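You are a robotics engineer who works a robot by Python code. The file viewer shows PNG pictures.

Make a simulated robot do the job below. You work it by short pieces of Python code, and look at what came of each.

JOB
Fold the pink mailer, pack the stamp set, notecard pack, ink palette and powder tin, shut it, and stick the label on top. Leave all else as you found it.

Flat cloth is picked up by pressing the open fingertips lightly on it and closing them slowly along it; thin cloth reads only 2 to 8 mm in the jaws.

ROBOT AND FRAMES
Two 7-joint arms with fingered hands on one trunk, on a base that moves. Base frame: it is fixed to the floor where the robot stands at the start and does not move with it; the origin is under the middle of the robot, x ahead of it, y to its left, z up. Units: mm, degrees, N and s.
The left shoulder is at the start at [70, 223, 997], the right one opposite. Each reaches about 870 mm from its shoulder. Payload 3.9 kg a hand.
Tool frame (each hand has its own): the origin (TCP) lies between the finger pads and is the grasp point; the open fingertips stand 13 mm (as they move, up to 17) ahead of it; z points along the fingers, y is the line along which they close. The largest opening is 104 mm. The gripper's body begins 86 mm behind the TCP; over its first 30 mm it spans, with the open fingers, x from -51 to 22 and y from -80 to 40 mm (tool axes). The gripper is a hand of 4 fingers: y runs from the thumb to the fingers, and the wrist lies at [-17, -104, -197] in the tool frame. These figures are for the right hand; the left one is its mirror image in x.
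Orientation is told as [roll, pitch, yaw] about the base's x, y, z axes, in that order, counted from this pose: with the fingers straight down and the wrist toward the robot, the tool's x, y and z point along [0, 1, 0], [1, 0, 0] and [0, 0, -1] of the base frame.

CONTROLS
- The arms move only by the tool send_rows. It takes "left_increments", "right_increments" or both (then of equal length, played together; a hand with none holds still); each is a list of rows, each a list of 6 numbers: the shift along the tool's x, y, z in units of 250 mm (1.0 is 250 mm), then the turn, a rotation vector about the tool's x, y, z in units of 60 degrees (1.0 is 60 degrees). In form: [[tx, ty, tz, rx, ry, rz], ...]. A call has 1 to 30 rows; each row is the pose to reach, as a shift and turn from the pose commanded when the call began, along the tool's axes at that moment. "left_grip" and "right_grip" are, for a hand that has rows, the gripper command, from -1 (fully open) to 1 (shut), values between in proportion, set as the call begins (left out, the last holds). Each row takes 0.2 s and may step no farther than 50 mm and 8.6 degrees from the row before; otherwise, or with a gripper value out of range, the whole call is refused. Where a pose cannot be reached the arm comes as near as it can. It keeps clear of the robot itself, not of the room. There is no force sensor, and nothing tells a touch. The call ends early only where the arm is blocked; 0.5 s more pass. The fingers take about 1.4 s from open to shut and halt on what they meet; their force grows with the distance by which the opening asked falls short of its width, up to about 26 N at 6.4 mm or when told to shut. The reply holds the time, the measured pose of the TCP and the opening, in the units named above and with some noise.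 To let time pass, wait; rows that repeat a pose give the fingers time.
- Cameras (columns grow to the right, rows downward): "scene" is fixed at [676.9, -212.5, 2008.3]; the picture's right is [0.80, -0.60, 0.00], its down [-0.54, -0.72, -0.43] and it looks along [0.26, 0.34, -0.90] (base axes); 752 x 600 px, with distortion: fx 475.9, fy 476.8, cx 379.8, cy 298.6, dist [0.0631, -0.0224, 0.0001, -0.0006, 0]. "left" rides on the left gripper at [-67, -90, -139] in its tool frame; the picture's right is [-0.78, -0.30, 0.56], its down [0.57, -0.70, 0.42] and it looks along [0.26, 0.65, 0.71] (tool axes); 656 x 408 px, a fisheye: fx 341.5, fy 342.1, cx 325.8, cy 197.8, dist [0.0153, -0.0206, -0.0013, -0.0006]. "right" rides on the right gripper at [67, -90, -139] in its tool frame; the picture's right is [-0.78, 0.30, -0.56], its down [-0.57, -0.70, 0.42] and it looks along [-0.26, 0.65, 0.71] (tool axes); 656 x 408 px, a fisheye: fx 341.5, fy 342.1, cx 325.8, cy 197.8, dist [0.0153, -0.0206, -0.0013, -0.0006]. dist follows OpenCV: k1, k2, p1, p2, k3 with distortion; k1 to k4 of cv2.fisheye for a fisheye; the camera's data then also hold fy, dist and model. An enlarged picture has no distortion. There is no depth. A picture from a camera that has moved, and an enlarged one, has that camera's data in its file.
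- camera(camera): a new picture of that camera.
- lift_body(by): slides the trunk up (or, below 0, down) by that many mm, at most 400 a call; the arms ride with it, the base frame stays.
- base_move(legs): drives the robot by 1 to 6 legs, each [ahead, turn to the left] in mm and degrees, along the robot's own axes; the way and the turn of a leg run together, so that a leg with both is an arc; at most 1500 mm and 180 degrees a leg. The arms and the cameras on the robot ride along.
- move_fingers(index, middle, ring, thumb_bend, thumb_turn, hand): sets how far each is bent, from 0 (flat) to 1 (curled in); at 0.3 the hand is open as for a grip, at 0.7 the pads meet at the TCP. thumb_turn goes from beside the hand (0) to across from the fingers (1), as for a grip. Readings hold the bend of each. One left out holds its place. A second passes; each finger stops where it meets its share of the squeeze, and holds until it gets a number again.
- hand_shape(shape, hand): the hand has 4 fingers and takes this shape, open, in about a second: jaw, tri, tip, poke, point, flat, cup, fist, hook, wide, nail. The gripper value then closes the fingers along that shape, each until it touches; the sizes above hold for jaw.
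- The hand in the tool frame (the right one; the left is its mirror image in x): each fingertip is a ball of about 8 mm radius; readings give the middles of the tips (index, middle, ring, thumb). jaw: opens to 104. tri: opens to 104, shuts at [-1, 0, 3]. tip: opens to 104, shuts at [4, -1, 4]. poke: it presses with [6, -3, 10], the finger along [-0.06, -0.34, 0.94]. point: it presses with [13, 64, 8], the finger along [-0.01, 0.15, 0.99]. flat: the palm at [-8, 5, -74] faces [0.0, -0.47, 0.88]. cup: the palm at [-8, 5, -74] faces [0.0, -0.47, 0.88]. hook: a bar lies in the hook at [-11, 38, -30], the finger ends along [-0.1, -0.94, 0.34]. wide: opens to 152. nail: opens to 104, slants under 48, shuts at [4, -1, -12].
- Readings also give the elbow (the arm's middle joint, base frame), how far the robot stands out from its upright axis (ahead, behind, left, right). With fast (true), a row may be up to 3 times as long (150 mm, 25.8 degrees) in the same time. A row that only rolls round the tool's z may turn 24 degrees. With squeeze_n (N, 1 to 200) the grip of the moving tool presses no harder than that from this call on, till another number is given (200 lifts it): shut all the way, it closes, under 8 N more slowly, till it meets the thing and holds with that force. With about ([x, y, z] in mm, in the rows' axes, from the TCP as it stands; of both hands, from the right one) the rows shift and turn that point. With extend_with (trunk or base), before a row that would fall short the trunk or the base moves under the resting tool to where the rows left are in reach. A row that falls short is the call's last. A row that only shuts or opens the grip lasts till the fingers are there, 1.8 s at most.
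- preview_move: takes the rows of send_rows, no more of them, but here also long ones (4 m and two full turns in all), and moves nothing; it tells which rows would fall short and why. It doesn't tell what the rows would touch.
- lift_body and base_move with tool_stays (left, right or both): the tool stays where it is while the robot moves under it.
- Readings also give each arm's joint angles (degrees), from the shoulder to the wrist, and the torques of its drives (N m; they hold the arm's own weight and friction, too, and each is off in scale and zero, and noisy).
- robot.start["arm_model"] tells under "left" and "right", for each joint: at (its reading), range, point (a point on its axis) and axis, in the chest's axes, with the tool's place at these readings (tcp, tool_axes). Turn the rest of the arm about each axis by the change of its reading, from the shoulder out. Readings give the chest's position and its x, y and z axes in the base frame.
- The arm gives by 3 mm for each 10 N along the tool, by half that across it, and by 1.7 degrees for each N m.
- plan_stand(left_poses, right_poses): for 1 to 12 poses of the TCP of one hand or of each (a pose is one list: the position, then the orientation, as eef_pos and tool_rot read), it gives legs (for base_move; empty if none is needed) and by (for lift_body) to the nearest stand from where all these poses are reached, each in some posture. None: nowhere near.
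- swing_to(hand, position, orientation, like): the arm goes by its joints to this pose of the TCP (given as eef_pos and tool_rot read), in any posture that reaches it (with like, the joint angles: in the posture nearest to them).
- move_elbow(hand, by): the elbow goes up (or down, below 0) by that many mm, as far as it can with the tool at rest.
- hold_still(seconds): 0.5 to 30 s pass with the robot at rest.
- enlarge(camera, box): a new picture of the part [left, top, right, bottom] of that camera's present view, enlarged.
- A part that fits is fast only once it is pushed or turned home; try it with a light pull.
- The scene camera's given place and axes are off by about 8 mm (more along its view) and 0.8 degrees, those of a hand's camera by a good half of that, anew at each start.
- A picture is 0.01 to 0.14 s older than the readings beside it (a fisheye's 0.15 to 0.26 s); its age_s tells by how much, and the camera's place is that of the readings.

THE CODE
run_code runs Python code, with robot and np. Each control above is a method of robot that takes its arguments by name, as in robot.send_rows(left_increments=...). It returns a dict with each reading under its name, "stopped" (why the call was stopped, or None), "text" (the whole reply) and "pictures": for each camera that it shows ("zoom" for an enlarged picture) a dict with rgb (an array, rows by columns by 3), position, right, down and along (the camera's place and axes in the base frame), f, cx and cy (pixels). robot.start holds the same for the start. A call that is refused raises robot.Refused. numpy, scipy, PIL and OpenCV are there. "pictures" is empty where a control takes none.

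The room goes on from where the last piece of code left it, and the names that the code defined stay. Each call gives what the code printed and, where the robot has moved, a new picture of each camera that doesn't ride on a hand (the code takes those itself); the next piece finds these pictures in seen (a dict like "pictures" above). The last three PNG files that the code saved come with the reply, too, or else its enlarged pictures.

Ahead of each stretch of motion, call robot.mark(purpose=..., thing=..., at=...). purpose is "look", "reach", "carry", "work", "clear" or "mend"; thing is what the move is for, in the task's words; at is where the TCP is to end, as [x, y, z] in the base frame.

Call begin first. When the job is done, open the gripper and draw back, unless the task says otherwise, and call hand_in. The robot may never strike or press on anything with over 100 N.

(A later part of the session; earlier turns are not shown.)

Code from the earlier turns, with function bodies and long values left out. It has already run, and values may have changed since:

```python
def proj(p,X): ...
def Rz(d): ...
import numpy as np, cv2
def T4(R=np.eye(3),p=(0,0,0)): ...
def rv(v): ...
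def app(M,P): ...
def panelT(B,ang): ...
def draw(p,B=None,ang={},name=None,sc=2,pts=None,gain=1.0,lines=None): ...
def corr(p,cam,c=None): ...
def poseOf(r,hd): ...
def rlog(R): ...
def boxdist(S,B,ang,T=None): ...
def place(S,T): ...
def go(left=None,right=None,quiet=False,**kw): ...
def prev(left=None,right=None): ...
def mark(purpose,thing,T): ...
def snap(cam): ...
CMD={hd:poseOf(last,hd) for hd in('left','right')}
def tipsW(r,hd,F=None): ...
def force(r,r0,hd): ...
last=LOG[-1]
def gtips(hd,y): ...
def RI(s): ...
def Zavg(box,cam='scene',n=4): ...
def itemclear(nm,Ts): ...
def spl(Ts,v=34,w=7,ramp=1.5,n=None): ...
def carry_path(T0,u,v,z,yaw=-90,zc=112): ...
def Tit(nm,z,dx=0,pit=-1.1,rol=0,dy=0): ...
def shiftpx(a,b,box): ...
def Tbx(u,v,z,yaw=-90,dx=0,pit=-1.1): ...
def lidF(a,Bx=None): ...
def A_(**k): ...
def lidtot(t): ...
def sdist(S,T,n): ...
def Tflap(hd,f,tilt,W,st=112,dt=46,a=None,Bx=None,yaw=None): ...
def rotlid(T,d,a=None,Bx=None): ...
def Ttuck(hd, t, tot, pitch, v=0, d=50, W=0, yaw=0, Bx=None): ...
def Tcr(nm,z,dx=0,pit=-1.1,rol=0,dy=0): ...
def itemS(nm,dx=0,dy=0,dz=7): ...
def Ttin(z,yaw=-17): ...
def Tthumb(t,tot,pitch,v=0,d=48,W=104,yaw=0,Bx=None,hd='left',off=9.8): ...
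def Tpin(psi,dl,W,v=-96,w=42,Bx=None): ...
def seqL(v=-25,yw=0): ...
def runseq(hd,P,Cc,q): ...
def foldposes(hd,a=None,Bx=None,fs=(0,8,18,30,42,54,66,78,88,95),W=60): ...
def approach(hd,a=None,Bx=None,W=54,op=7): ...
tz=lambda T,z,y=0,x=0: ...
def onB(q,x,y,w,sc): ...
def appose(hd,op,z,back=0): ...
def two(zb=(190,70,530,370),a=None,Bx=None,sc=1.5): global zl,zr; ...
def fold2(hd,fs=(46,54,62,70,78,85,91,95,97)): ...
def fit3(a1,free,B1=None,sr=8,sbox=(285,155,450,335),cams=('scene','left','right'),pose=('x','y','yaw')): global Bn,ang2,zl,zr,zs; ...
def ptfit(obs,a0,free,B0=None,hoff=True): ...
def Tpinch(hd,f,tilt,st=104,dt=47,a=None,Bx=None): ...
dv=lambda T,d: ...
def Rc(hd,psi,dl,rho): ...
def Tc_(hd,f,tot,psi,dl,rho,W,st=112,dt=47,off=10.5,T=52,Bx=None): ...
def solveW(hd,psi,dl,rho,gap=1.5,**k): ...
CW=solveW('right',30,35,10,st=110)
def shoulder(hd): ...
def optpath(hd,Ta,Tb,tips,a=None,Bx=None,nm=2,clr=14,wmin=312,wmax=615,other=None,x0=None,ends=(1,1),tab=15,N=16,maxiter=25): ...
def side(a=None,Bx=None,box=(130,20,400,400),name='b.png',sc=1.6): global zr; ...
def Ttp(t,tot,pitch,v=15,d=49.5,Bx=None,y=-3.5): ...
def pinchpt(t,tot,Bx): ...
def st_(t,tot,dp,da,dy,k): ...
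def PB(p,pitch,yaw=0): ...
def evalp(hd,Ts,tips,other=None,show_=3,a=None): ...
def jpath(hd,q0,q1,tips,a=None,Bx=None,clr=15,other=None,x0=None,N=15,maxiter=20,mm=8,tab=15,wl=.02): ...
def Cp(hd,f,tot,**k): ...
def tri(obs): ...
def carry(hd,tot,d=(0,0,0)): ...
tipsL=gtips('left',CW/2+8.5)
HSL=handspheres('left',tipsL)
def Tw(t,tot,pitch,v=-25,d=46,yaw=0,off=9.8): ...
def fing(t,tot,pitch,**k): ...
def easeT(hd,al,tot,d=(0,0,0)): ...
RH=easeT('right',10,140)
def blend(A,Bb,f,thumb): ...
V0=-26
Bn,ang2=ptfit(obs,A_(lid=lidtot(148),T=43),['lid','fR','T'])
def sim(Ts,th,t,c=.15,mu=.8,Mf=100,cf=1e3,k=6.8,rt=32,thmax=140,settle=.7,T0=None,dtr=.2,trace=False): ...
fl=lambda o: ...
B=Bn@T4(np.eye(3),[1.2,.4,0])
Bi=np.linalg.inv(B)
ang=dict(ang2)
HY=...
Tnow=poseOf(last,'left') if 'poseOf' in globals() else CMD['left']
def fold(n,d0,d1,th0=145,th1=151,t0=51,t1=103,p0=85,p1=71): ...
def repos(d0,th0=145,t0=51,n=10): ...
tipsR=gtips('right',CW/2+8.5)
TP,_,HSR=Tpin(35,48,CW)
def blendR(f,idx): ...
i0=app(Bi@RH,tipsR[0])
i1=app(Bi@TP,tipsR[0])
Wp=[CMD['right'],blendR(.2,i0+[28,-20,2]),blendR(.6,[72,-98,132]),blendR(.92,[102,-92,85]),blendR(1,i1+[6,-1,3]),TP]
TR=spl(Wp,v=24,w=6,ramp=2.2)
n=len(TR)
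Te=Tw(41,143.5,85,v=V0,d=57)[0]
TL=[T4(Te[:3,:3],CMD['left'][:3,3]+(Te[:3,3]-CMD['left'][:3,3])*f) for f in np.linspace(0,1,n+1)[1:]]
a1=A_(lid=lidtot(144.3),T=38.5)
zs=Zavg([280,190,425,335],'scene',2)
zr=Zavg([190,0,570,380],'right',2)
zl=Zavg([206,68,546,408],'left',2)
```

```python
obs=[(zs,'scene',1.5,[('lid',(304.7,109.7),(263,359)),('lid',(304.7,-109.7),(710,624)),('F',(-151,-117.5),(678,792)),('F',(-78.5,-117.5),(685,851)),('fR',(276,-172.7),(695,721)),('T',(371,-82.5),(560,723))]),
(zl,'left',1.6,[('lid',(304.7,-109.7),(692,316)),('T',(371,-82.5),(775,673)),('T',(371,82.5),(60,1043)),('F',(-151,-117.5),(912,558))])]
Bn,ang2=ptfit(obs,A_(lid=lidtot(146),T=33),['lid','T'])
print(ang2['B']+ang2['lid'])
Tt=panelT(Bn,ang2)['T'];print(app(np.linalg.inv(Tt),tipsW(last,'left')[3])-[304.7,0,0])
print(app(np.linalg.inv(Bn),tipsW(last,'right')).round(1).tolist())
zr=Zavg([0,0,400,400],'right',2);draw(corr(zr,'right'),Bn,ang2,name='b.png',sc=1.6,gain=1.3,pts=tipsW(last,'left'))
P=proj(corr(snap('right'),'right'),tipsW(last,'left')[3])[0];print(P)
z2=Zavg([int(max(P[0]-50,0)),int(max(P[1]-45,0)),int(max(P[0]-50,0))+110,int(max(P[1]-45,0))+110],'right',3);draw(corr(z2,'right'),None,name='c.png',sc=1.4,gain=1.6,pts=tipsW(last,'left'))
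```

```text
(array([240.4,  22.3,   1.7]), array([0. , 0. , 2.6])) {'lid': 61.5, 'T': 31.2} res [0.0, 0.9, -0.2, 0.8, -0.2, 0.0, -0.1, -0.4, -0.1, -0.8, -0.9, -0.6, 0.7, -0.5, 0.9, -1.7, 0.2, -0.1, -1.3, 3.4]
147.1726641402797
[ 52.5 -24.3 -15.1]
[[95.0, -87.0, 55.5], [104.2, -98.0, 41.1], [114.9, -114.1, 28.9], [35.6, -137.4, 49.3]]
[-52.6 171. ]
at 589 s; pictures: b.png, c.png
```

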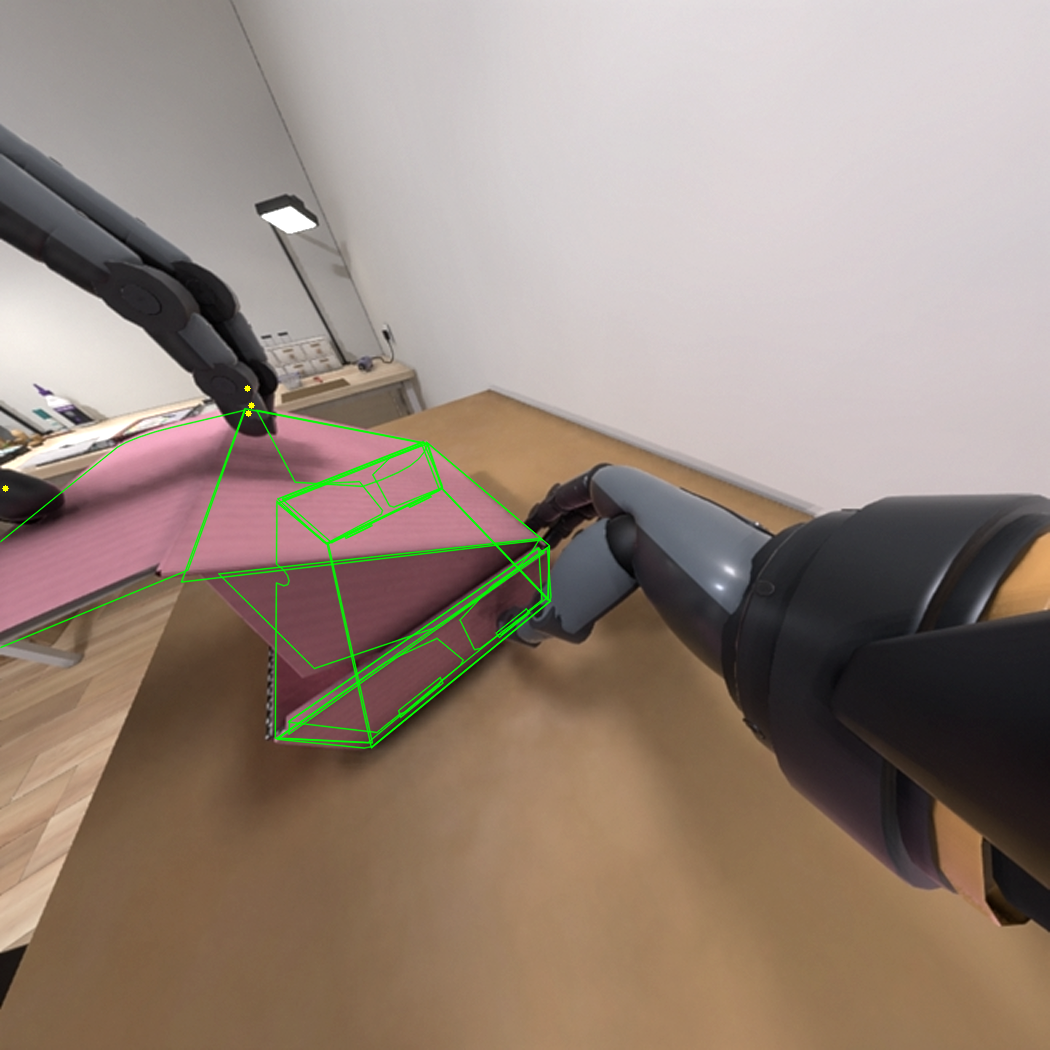

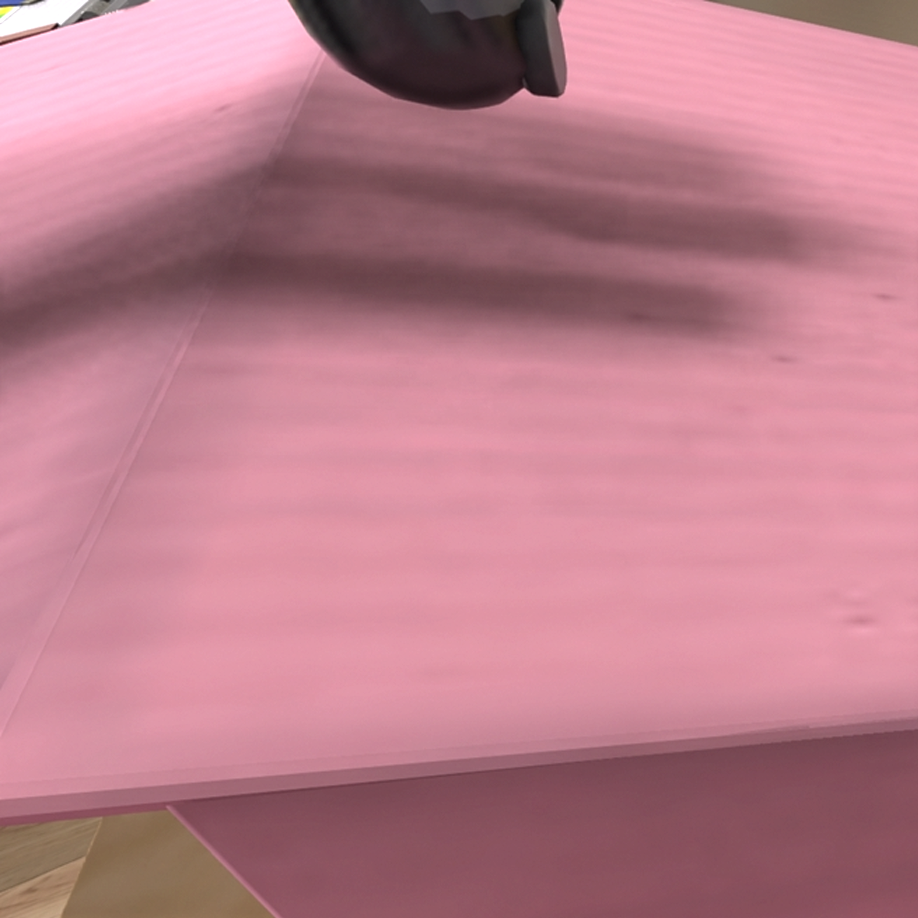

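```python
B=Bn@T4(Rz(-.3),[0,0,0]);Bi=np.linalg.inv(B);ang=dict(ang2)
H0=app(Bi@lidF(ang),[0,0,0])[[0,2]]
Tnow=poseOf(last,'left')
F2=[(28,147,85,56.5),(38,146.5,84,56),(56,146,81.5,54),(76,146,78,51),(94,146.5,74.5,48),(104,147,72,46.5),(107,147.5,71,46)]
TL=[Tw(t,tot,p,v=V0,d=d,off=11.3)[0] for t,tot,p,d in F2]
print([app(Bi@T,tipsL[3])[[0,2]].round(1).tolist() for T in [CMD['left']]+TL])
print([round(fing(t,tot,p,d=d,off=11.3),1) for t,tot,p,d in F2])
TLs=[Tw(t,tot,p,v=V0,d=d,off=9.8)[0] for t,tot,p,d in F2]
HY2=[dict(c=c,mu=mu,Mf=Mf,cf=1e5) for c,mu,Mf in [(5,.8,210),(.15,.8,210),(.05,.8,210),(5,.3,210),(5,.15,210),(5,.5,60),(.15,.8,60)]]
for hy in HY2: print(hy,fl(sim(TLs,147.1,31.2,rt=31.2,T0=Tnow,thmax=147.1,**hy)))
TR=[dv(CMD['right'],[-3*min((i+1)/2,1),0,0]) for i in range(len(TL))]
Q=evalp('left',TL,tipsL,other=place(HSR,TR[-1]),a=A_(lid=lidtot(147.5),T=107))
prev(left=TL,right=TR)
```

```text
[[-96.6, 168.2], [-100.3, 171.4], [-100.9, 163.2], [-97.8, 147.7], [-88.9, 131.7], [-77.7, 120.1], [-70.8, 114.9], [-68.9, 112.8]]
[np.float64(21.9), np.float64(14.5), np.float64(4.9), np.float64(0.2), np.float64(1.1), np.float64(3.8), np.float64(4.8)]
{'c': 5, 'mu': 0.8, 'Mf': 210, 'cf': 100000.0} [2.1, 148.6, 101.7, 43.7, 8.0, 0.0]
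{'c': 0.15, 'mu': 0.8, 'Mf': 210, 'cf': 100000.0} [2.1, 147.9, 102.1, 45.5, 7.7, 0.0]
{'c': 0.05, 'mu': 0.8, 'Mf': 210, 'cf': 100000.0} [2.1, 147.9, 102.1, 45.4, 7.7, 0.0]
{'c': 5, 'mu': 0.3, 'Mf': 210, 'cf': 100000.0} [2.1, 148.6, 101.7, 43.7, 8.0, 0.0]
{'c': 5, 'mu': 0.15, 'Mf': 210, 'cf': 100000.0} [2.1, 148.1, 102.0, 44.9, 7.8, 0.0]
{'c': 5, 'mu': 0.5, 'Mf': 60, 'cf': 100000.0} [2.1, 147.4, 102.4, 47.0, 7.5, 0.0]
{'c': 0.15, 'mu': 0.8, 'Mf': 60, 'cf': 100000.0} [2.1, 149.2, 101.4, 42.1, 8.3, 0.0]
left 7 [[21, 14, -47, 128, -10, -106, 52], [16, 19, -52, 126, -18, -94, 57], [15, 22, -54, 122, -25, -85, 62]] [ 15.  22. -54. 122. -25. -85.  62.] E 0.0 dq 6.0
left box 3 ('T', 6, 3) table 106 clutter 402 other 109 jm 9
every row is in reach
at 589 s; pictures: scene
```

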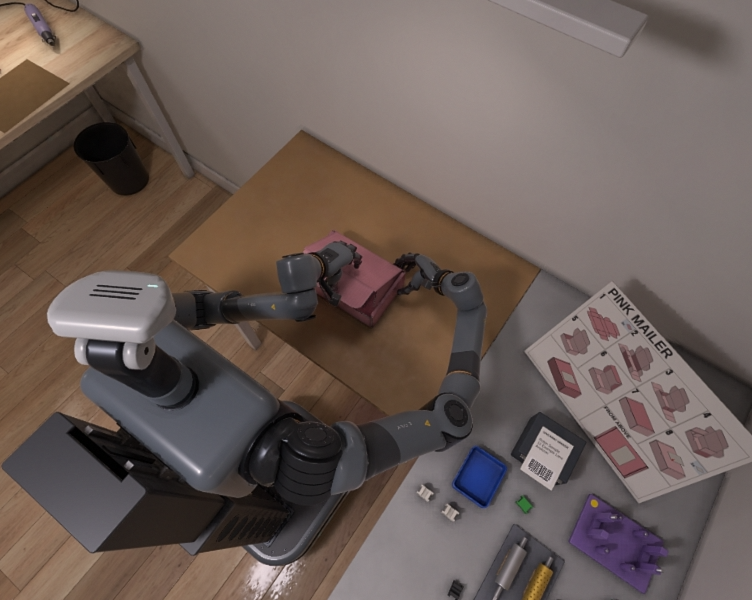

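```python
F2=[(28,147,85,56.5),(38,146.5,83,56),(56,146,80,54),(76,146,76,51),(94,146.5,73,48),(104,147,71.5,46.5),(107,147.5,71,46)]
TL=[Tw(t,tot,p,v=V0,d=d,off=11.3)[0] for t,tot,p,d in F2]
r1=dict(last)
mark('work','pink mailer tuck flap',TL[-1])
r=go(left=TL,right=TR)
print(force(last,r1,'left').round(1),force(last,r1,'right').round(1))
a1=A_(lid=lidtot(148),T=101)
zs=Zavg([280,190,425,335],'scene',2);draw(corr(zs,'scene'),B,a1,name='a.png',sc=1.5,gain=1.3)
zr=Zavg([0,80,300,380],'right',2);draw(corr(zr,'right'),B,a1,name='b.png',sc=1.6,gain=1.3,pts=tipsW(last,'left'))
zl=Zavg([206,68,546,408],'left',2);draw(corr(zl,'left'),B,a1,name='c.png',sc=1.6,gain=1.3,pts=tipsW(last,'left'))
```

```text
t 590.8 stopped None chest [496.3, 104.9, 1205.0]
left table [205.6  -5.9 129.9] [ -0.  -18.7   2.1] err(table) [-4.  -0.9  0.8] rot [ 0.3 -0.1  0.2] w 64.4
   q [15.4, 23.0, -54.5, 122.9, -23.9, -85.9, 62.5] tau [8.39, -0.11, 4.53, 6.67, -1.43, 0.73, 0.16] 
   tips [[-10.2, 39.3, 3.8], [10.6, 38.7, 4.2], [33.2, 39.0, 0.0], [1.1, -40.1, 3.7]] [0.46, 0.46, 0.46, 0.44, 1.0]
right table [311.2 -91.6  54.3] [41.9  0.2 37. ] err(table) [ 2.4 -2.1  0.3] rot [ 0.  -0.1  0.3] w 62.5
   q [45.7, 41.2, -57.9, 57.4, -53.9, 51.9, 148.6] tau [20.92, 6.37, 9.58, 3.21, 1.19, 0.48, -0.1] 
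   tips [[9.1, 39.6, 3.9], [-10.7, 39.5, 4.8], [-33.2, 39.1, 1.0], [0.0, -39.3, 3.1]] [0.45, 0.46, 0.46, 0.47, 1.0]
[-4.7 -0.2  0.2] [ 2.7 -1.4  1.2]
at 591 s; pictures: scene, a.png, b.png, c.png
```

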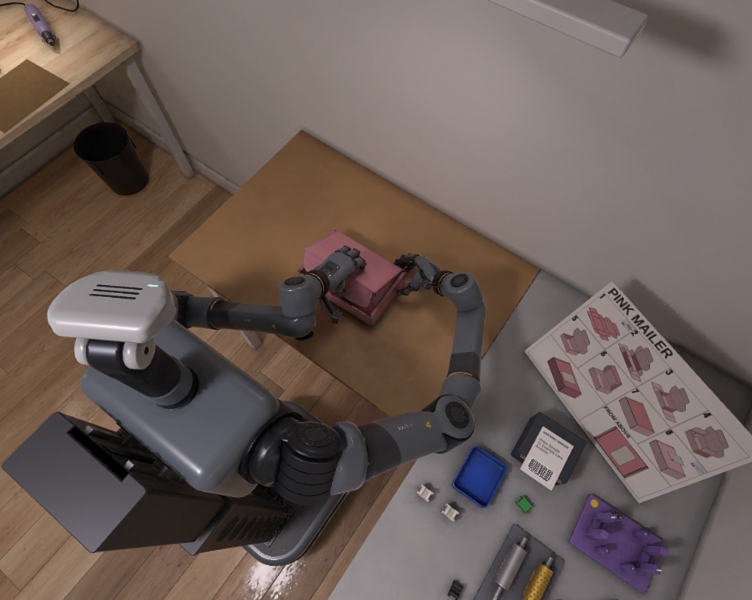

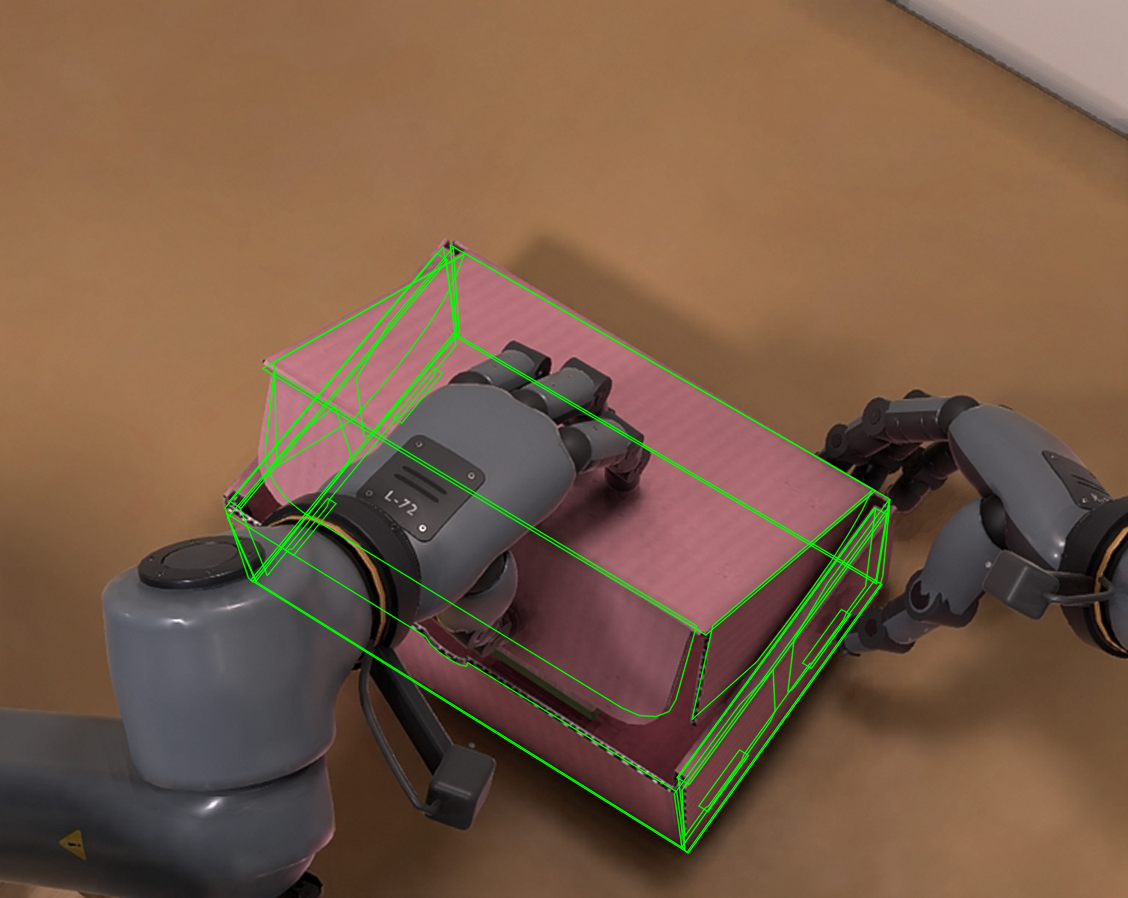

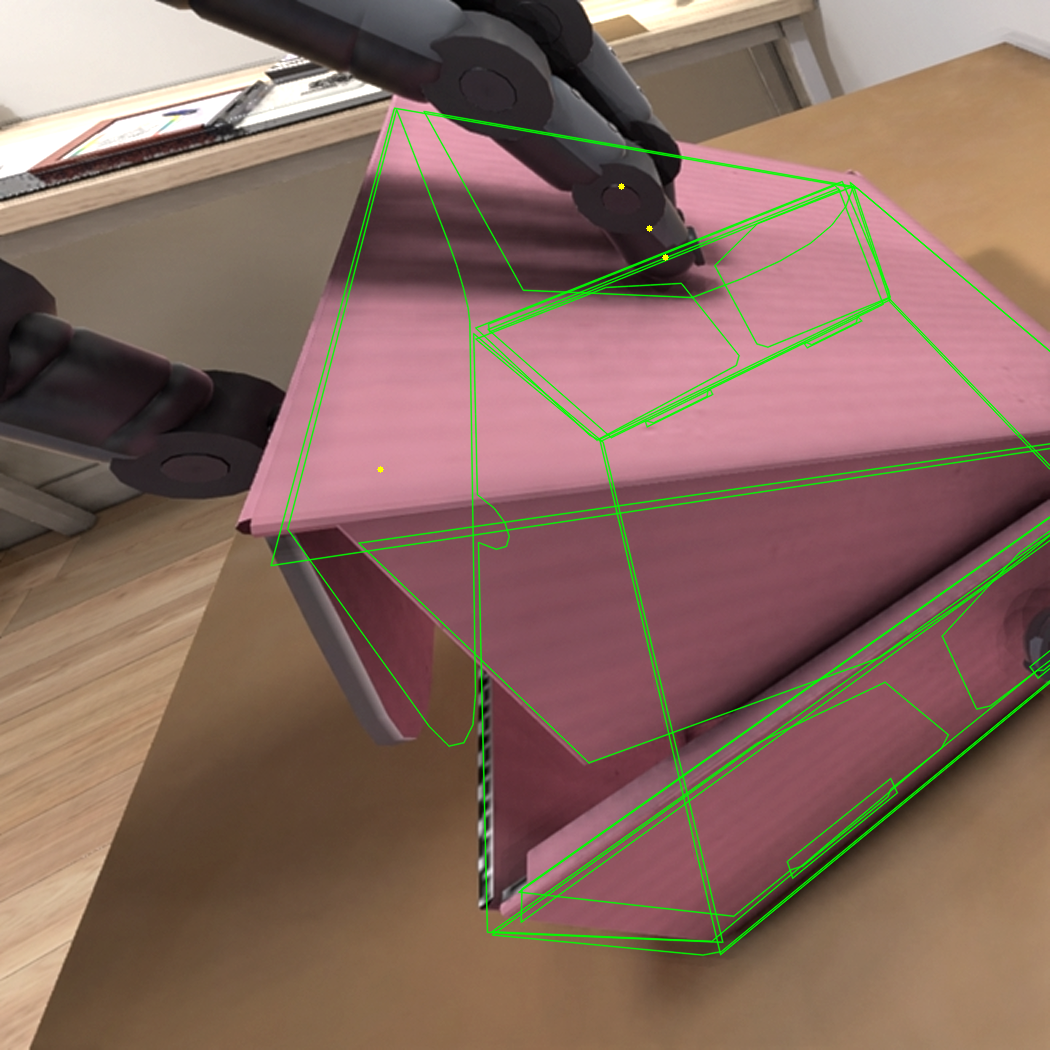

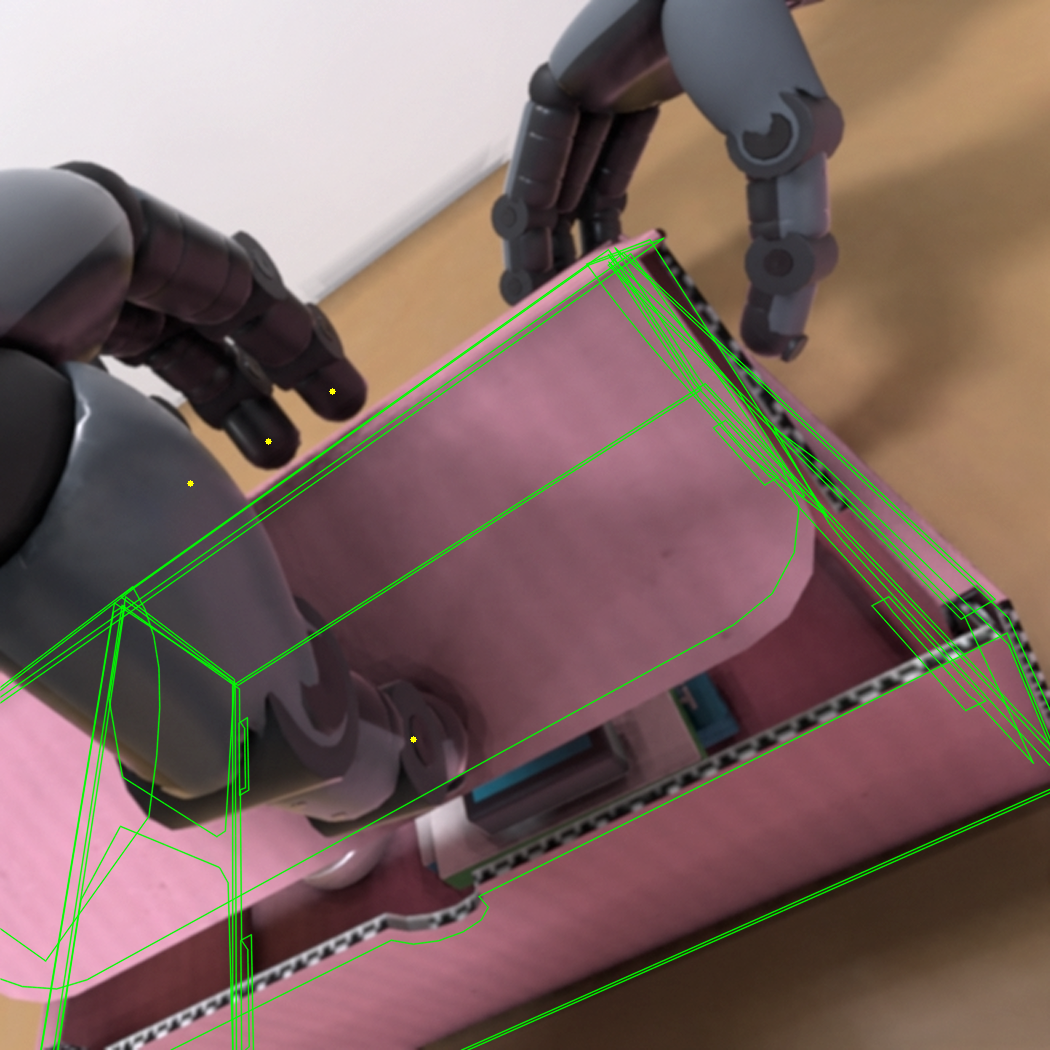

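```python
obs=[(zs,'scene',1.5,[('lid',(304.7,109.7),(264,363)),('lid',(304.7,-109.7),(709,631)),('F',(-151,-117.5),(676,790)),('F',(-151,117.5),(226,503)),('F',(-78.5,-117.5),(686,851)),('T',(371,-82.5),(620,718))]),
(zr,'right',1.6,[('lid',(304.7,-109.7),(245,527)),('fR',(276,-172.7),(585,763)),('F',(-151,-117.5),(486,906)),('T',(371,-82.5),(429,703))]),
(zl,'left',1.6,[('lid',(304.7,-109.7),(660,236)),('T',(371,-82.5),(748,646)),('T',(371,82.5),(85,992)),('F',(-151,-117.5),(1008,622)),('F',(-140,0),(440,920))])]
for free in (['lid','T'],['lid','T','B','F']):
    Bn,ang2=ptfit(obs,A_(lid=lidtot(148),T=96),free)
    Tp=panelT(Bn,ang2);Bni=np.linalg.inv(Bn)
    hg=app(Bni@lidF(ang2,Bn),[0,0,0]);tip=app(Bni@Tp['T'],[371,0,-.8]);fw=app(Bni@Tp['F'],[-151,50,-.8])
    print(ang2['B']+ang2['lid'],'hinge',hg.round(1),'tip',tip.round(1),'wall',fw.round(1),'r tip',np.linalg.norm((tip-hg)[[0,2]]).round(1),'r wall',np.linalg.norm((fw-hg)[[0,2]]).round(1))
    print('thumb',app(np.linalg.inv(Tp['T']),tipsW(last,'left')[3])-[304.7,0,0],app(Bni,tipsW(last,'left')[3]).round(1),'fingers',app(np.linalg.inv(lidF(ang2,Bn)),tipsW(last,'left')[:3]).round(1).tolist())
draw(corr(zl,'left'),Bn,ang2,name='c.png',sc=1.6,gain=1.3,pts=tipsW(last,'left'))
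```

```text
(array([242.3,  22.4,   1.7]), array([0. , 0. , 1.6])) {'lid': 62.6, 'T': 95.5} res [0.3, -0.3, -0.9, 0.3, -0.5, 0.1, 0.4, 1.0, -0.9, -0.7, -1.8, -0.6, 5.8, 5.6, 1.6, -1.3, -1.4, 5.2, -0.0, -0.3, 0.2, -0.6, -0.7, -0.9, -2.3, -0.1, -0.7, 1.9, 5.2, 0.2]
148.33271082886034 hinge [83.9  0.  71.5] tip [-76.2   0.   92.7] wall [-82.3  50.   71.6] r tip 161.5 r wall 166.2
thumb [ 48.3 -26.4  -7.6] [-74.3 -26.4 111.8] fingers [[12.4, -37.2, 105.0], [11.6, -16.4, 105.3], [14.4, 6.2, 108.4]]
(array([241.6,  22.6,   1.7]), array([0. , 0. , 1.6])) {'lid': 61.7, 'T': 96.9, 'B': 86.5, 'F': 88.3} res [-0.2, 0.1, -1.3, 0.7, -0.3, -0.3, 0.6, 0.5, -1.2, -0.5, -1.9, -0.6, 2.2, 6.4, -1.3, -0.2, 0.5, 3.5, 0.1, -0.3, 0.5, -0.2, -0.7, -0.6, -2.3, 0.2, -2.1, 0.9, 4.8, -0.8]
148.17387122341844 hinge [83.  -0.  71.6] tip [-75.6  -0.   92.5] wall [-80.6  50.   71.7] r tip 159.9 r wall 163.6
thumb [ 47.9 -26.6  -7.2] [-73.6 -26.6 111.8] fingers [[12.9, -37.4, 103.7], [12.1, -16.6, 103.9], [14.9, 6.0, 107.1]]
at 591 s; pictures: c.png
```

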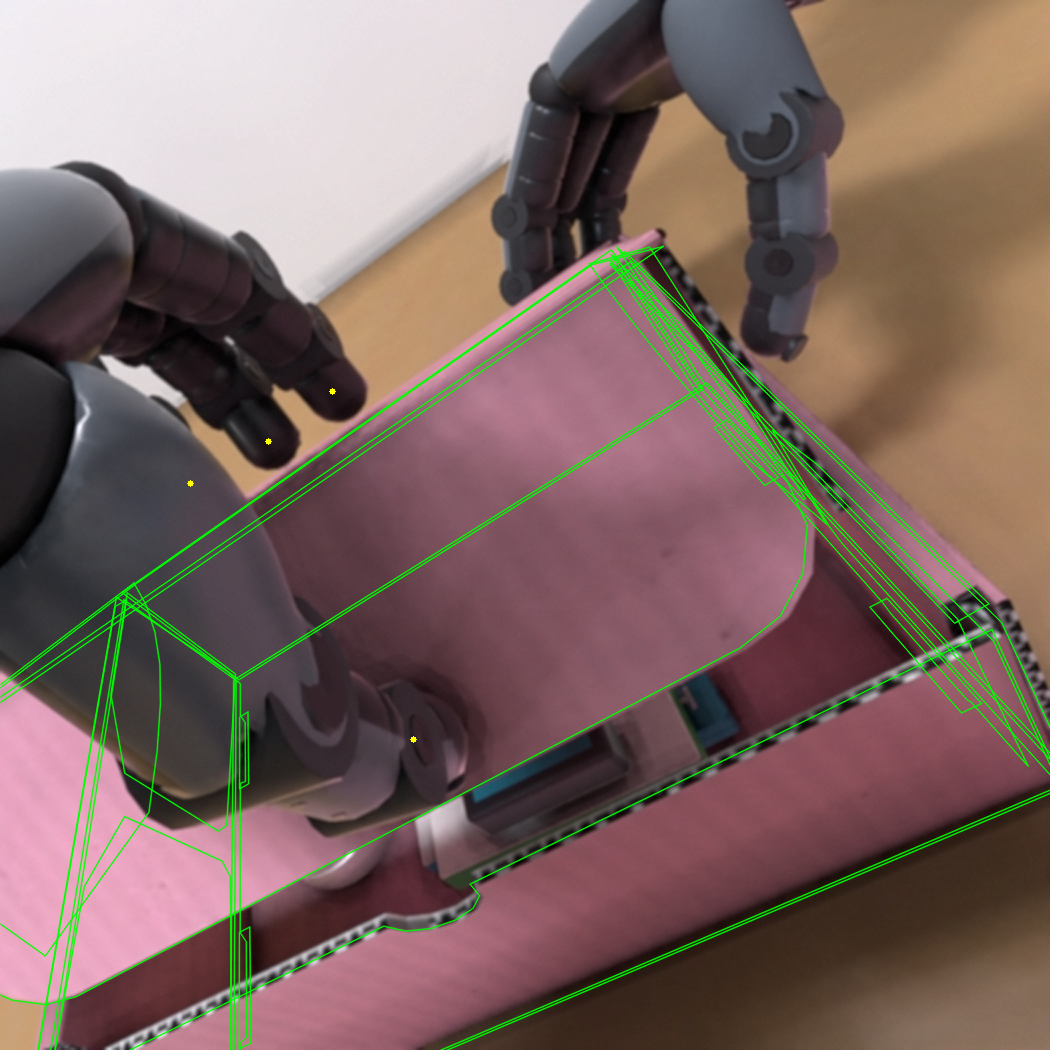

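```python
Bn,ang2=ptfit(obs,A_(lid=lidtot(148),T=96,B=86,F=87.5),['lid','T'])
B=Bn;Bi=np.linalg.inv(B);ang=dict(ang2);th0=ang['B']+ang['lid']
L1=lidF(ang)
def ent(push,tot): return lidF(A_(lid=lidtot(tot)))@np.linalg.inv(L1)@dv(CMD['left'],np.array([.9,0,-.4])*push)
TL=[ent(2.5,th0),ent(5,th0+.7),ent(5.5,th0+2.5),ent(5.5,th0+5),ent(5.5,th0+7.5),ent(5.5,th0+9.5),ent(5.5,th0+10.5)]
print([app(Bi@T,tipsL[3])[[0,2]].round(1).tolist() for T in [CMD['left']]+TL])
aE=A_(lid=lidtot(th0+10.5),T=102)
D=boxdist(place(HSL,dv(TL[-1],[-4,0,0])),B,aE);print({k:(round(float(v.min()),1),int(v.argmin())) for k,v in D.items() if v.min()<14})
evalp('left',TL,tipsL,a=aE)
r1=dict(last)
mark('work','pink mailer tuck flap',TL[-1])
r=go(left=TL)
print(force(last,r1,'left').round(1),force(last,r1,'right').round(1))
zs=Zavg([280,190,425,335],'scene',2);draw(corr(zs,'scene'),None,name='a.png',sc=1.5,gain=1.3)
zr=Zavg([0,100,300,400],'right',2);draw(corr(zr,'right'),None,name='b.png',sc=1.6,gain=1.3)
zl=Zavg([206,68,546,408],'left',2);draw(corr(zl,'left'),B,aE,name='c.png',sc=1.6,gain=1.3,pts=tipsW(last,'left'))
```

```text
(array([242. ,  22.5,   1.7]), array([0. , 0. , 1.6])) {'lid': 62.3, 'T': 96.0} res [0.1, -0.1, -1.0, 0.5, -0.4, -0.0, 0.4, 0.9, -1.0, -0.6, -1.8, -0.6, 4.4, 5.9, 0.4, -0.8, -0.7, 4.7, 0.0, -0.3, 0.3, -0.5, -0.7, -0.9, -2.3, -0.0, -1.2, 1.5, 5.1, -0.2]
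[[-70.2, 112.8], [-67.9, 111.8], [-66.1, 108.9], [-66.8, 104.0], [-68.1, 97.5], [-69.1, 90.8], [-69.6, 85.5], [-69.9, 82.8]]
{'F': (4.8, 3), 'lid': (4.8, 1), 'T': (-2.0, 3)}
left 7 [[16, 23, -54, 122, -24, -85, 63], [13, 25, -57, 121, -31, -80, 68], [11, 27, -60, 118, -40, -75, 74]] [ 11.  27. -60. 118. -40. -75.  74.] E 0.0 dq 4.0
left box -6 ('T', 6, 3) table 77 clutter 372 other 999 jm 22
t 592.6 stopped None chest [496.4, 105.2, 1205.1]
left table [205.8  -9.2 106.6] [  0.  -29.4   1.9] err(table) [-0.8 -4.1  1. ] rot [ 0.1 -0.1  0.4] w 62.7
   q [11.2, 27.0, -59.8, 118.5, -39.6, -75.6, 73.2] tau [7.82, -0.25, 4.29, 7.0, -1.16, 0.59, 0.16] 
   tips [[-10.2, 39.3, 3.8], [10.6, 38.7, 4.2], [33.2, 39.0, 0.0], [-0.2, -40.1, 3.3]] [0.46, 0.46, 0.46, 0.46, 0.99]
[ 1.6 -0.3  0.3] [ 0.5  1.  -0.3]
at 593 s; pictures: scene, a.png, b.png, c.png
```

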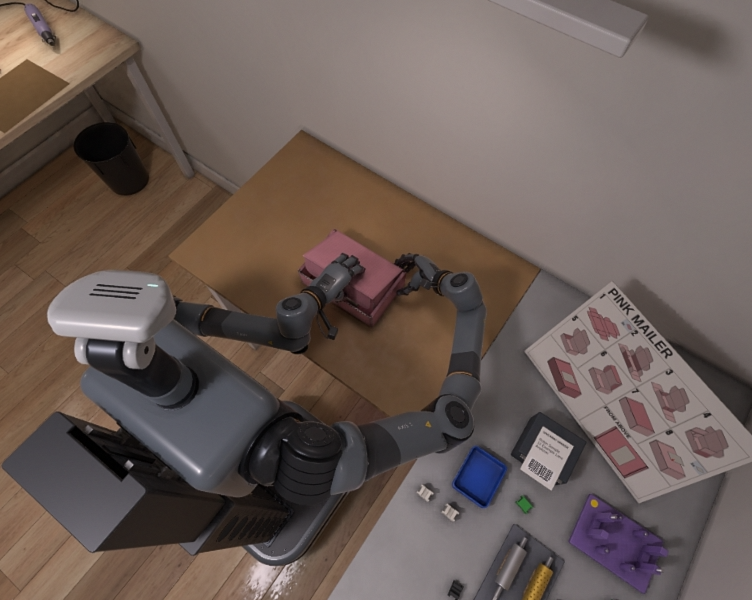

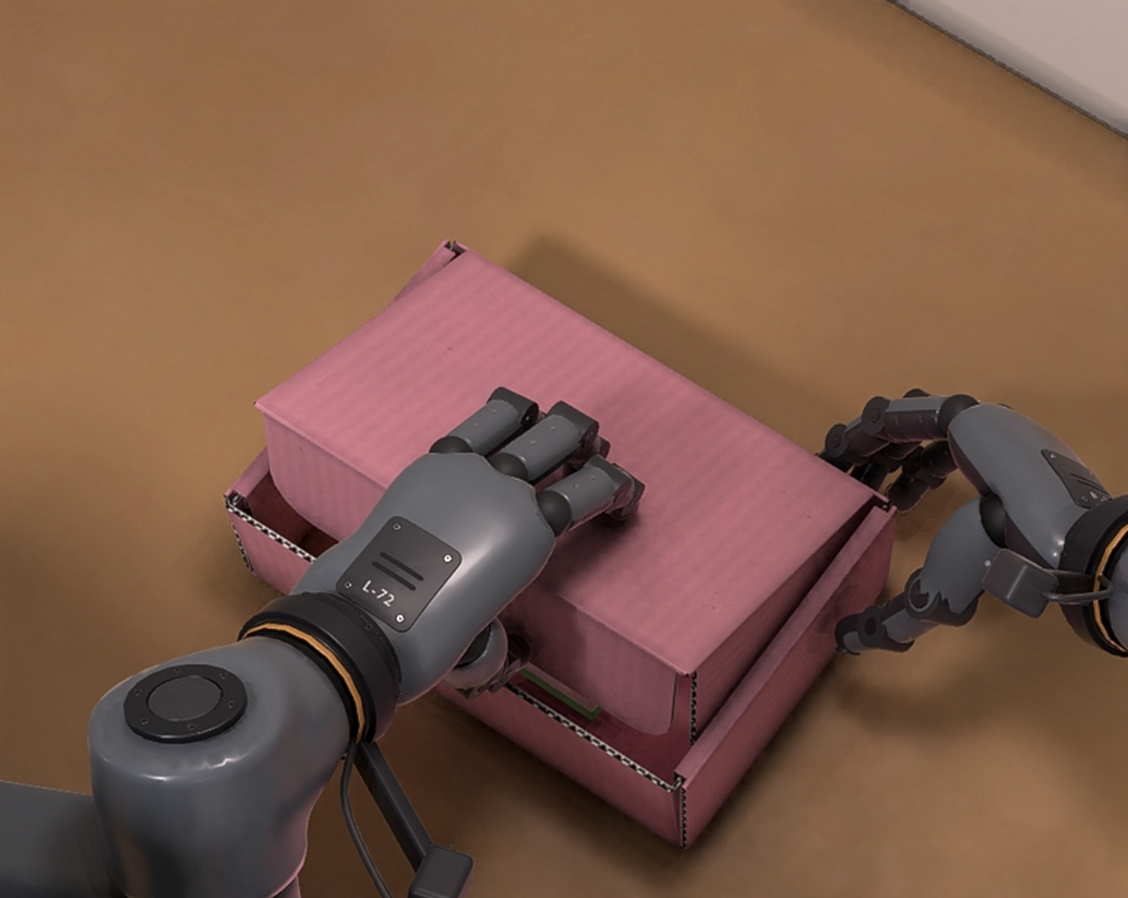

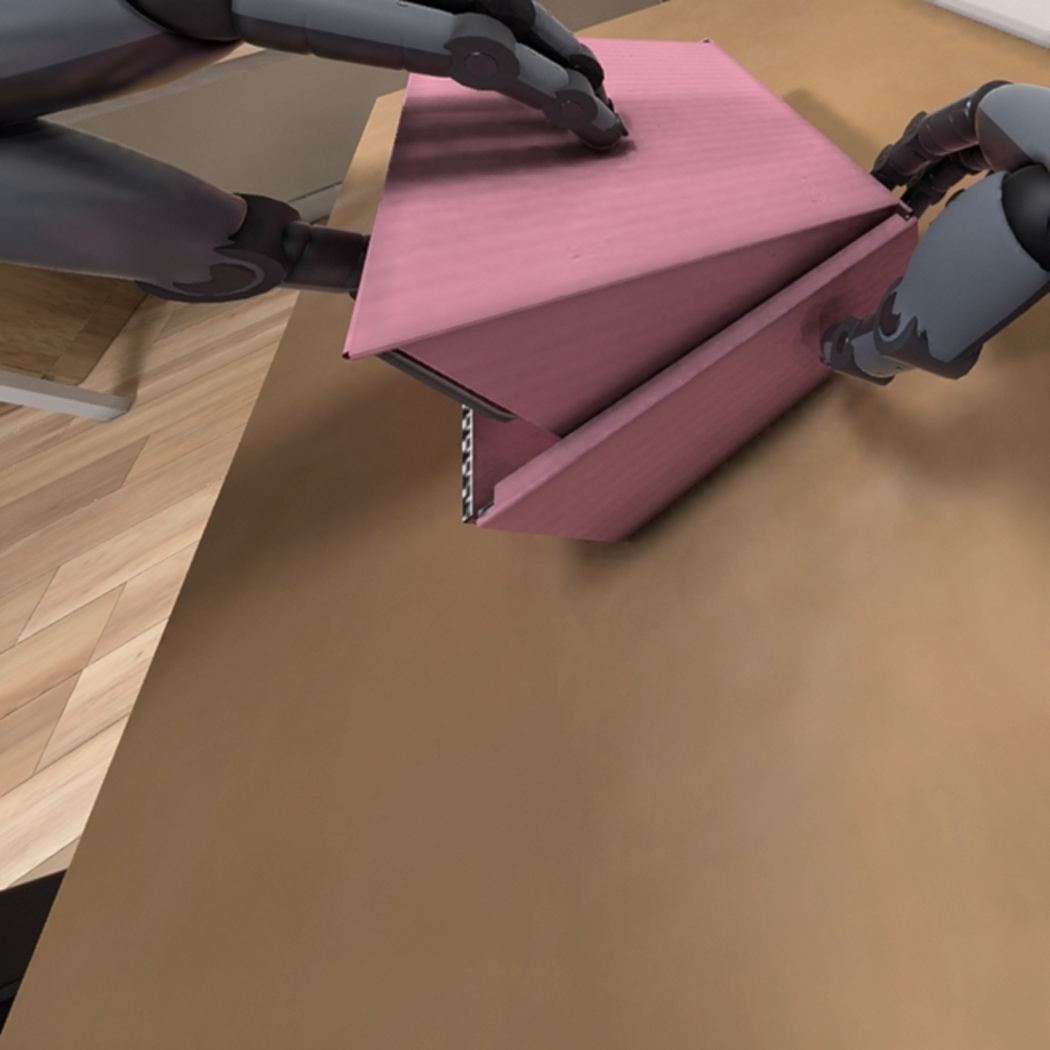

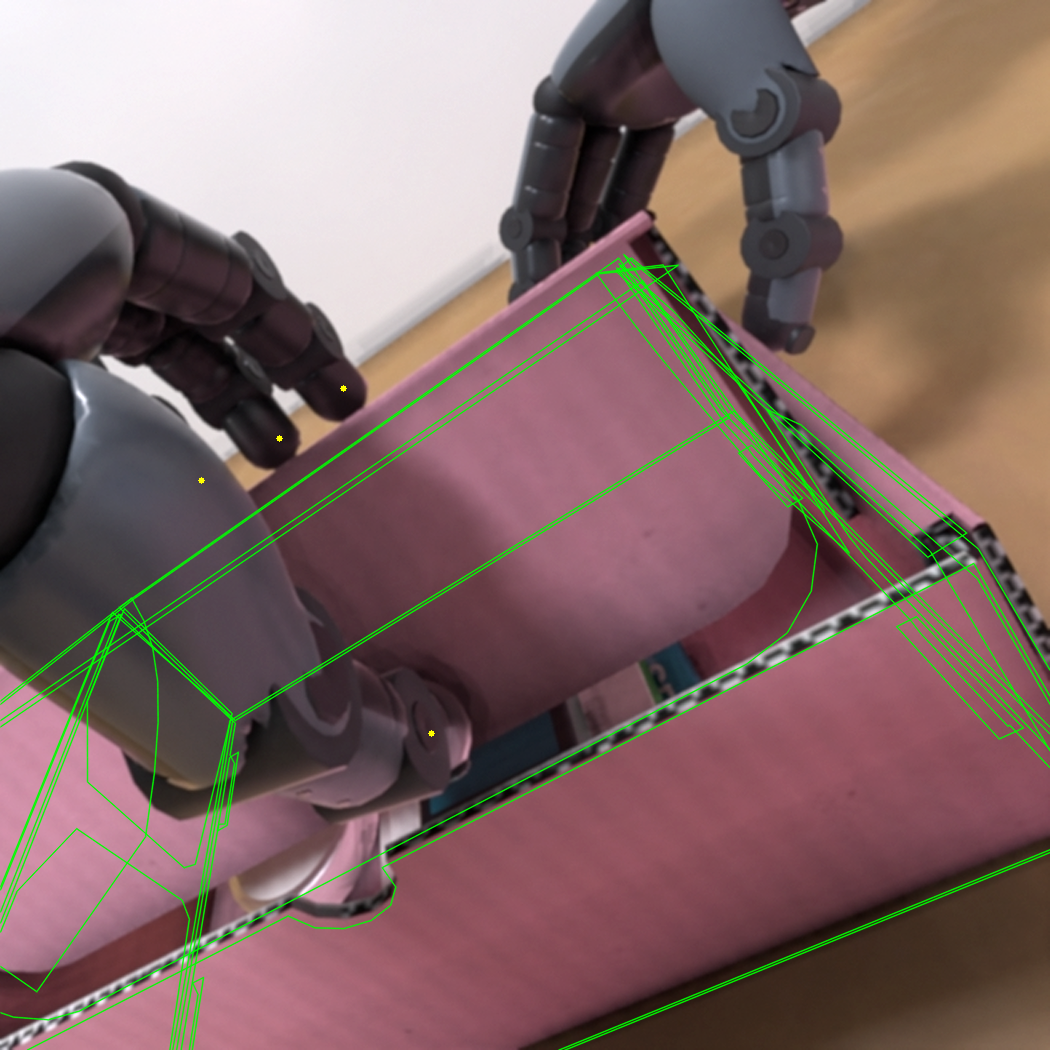

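```python
obs=[(zs,'scene',1.5,[('lid',(304.7,109.7),(256,405)),('lid',(304.7,-109.7),(691,673)),('F',(-151,-117.5),(676,790)),('F',(-151,117.5),(226,503)),('F',(-78.5,-117.5),(683,848)),('T',(371,-82.5),(640,728))]),
(zr,'right',1.6,[('lid',(304.7,-109.7),(346,356)),('F',(-151,-117.5),(467,519))]),
(zl,'left',1.6,[('lid',(304.7,-109.7),(648,216)),('T',(371,-82.5),(727,616)),('T',(371,82.5),(80,965)),('F',(-151,-117.5),(978,548)),('F',(-140,0),(350,910))])]
Bn,ang2=ptfit(obs,A_(lid=lidtot(156),T=104),['lid','T'])
Tp=panelT(Bn,ang2);Bni=np.linalg.inv(Bn)
hg=app(Bni@lidF(ang2,Bn),[0,0,0]);tip=app(Bni@Tp['T'],[371,0,-.8]);fw=app(Bni@Tp['F'],[-151,50,-.8])
print(ang2['B']+ang2['lid'],'hinge',hg.round(1),'tip',tip.round(1),'wall',fw.round(1),'r tip',np.linalg.norm((tip-hg)[[0,2]]).round(1))
print('thumb',app(np.linalg.inv(Tp['T']),tipsW(last,'left')[3])-[304.7,0,0],app(Bni,tipsW(last,'left')[3]).round(1),'fingers',app(np.linalg.inv(lidF(ang2,Bn)),tipsW(last,'left')[:3]).round(1).tolist())
draw(corr(zl,'left'),Bn,ang2,name='c.png',sc=1.6,gain=1.3,pts=tipsW(last,'left'))
draw(corr(zs,'scene'),Bn,ang2,name='a.png',sc=1.5,gain=1.3)
```

```text
(array([242.9,  22.4,   1.7]), array([0. , 0. , 1.3])) {'lid': 70.2, 'T': 106.6} res [0.5, -1.1, -0.2, -0.2, -0.5, -0.2, 0.8, 0.2, -0.5, -0.1, -2.6, -1.9, 5.7, 3.1, 0.8, 3.6, -0.0, 0.2, -1.6, 0.2, -3.3, -0.3, -0.2, 2.3, 5.1, 0.8]
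156.20051200093036 hinge [83.6  0.  71.5] tip [-65.4  -0.   67.8] wall [-81.7  50.   71.6] r tip 149.0
thumb [ 52.6 -31.3  -8.3] [-71.  -31.3  82.3] fingers [[10.8, -40.6, 97.8], [10.0, -19.8, 98.0], [12.7, 2.8, 101.4]]
at 593 s; pictures: c.png, a.png
```

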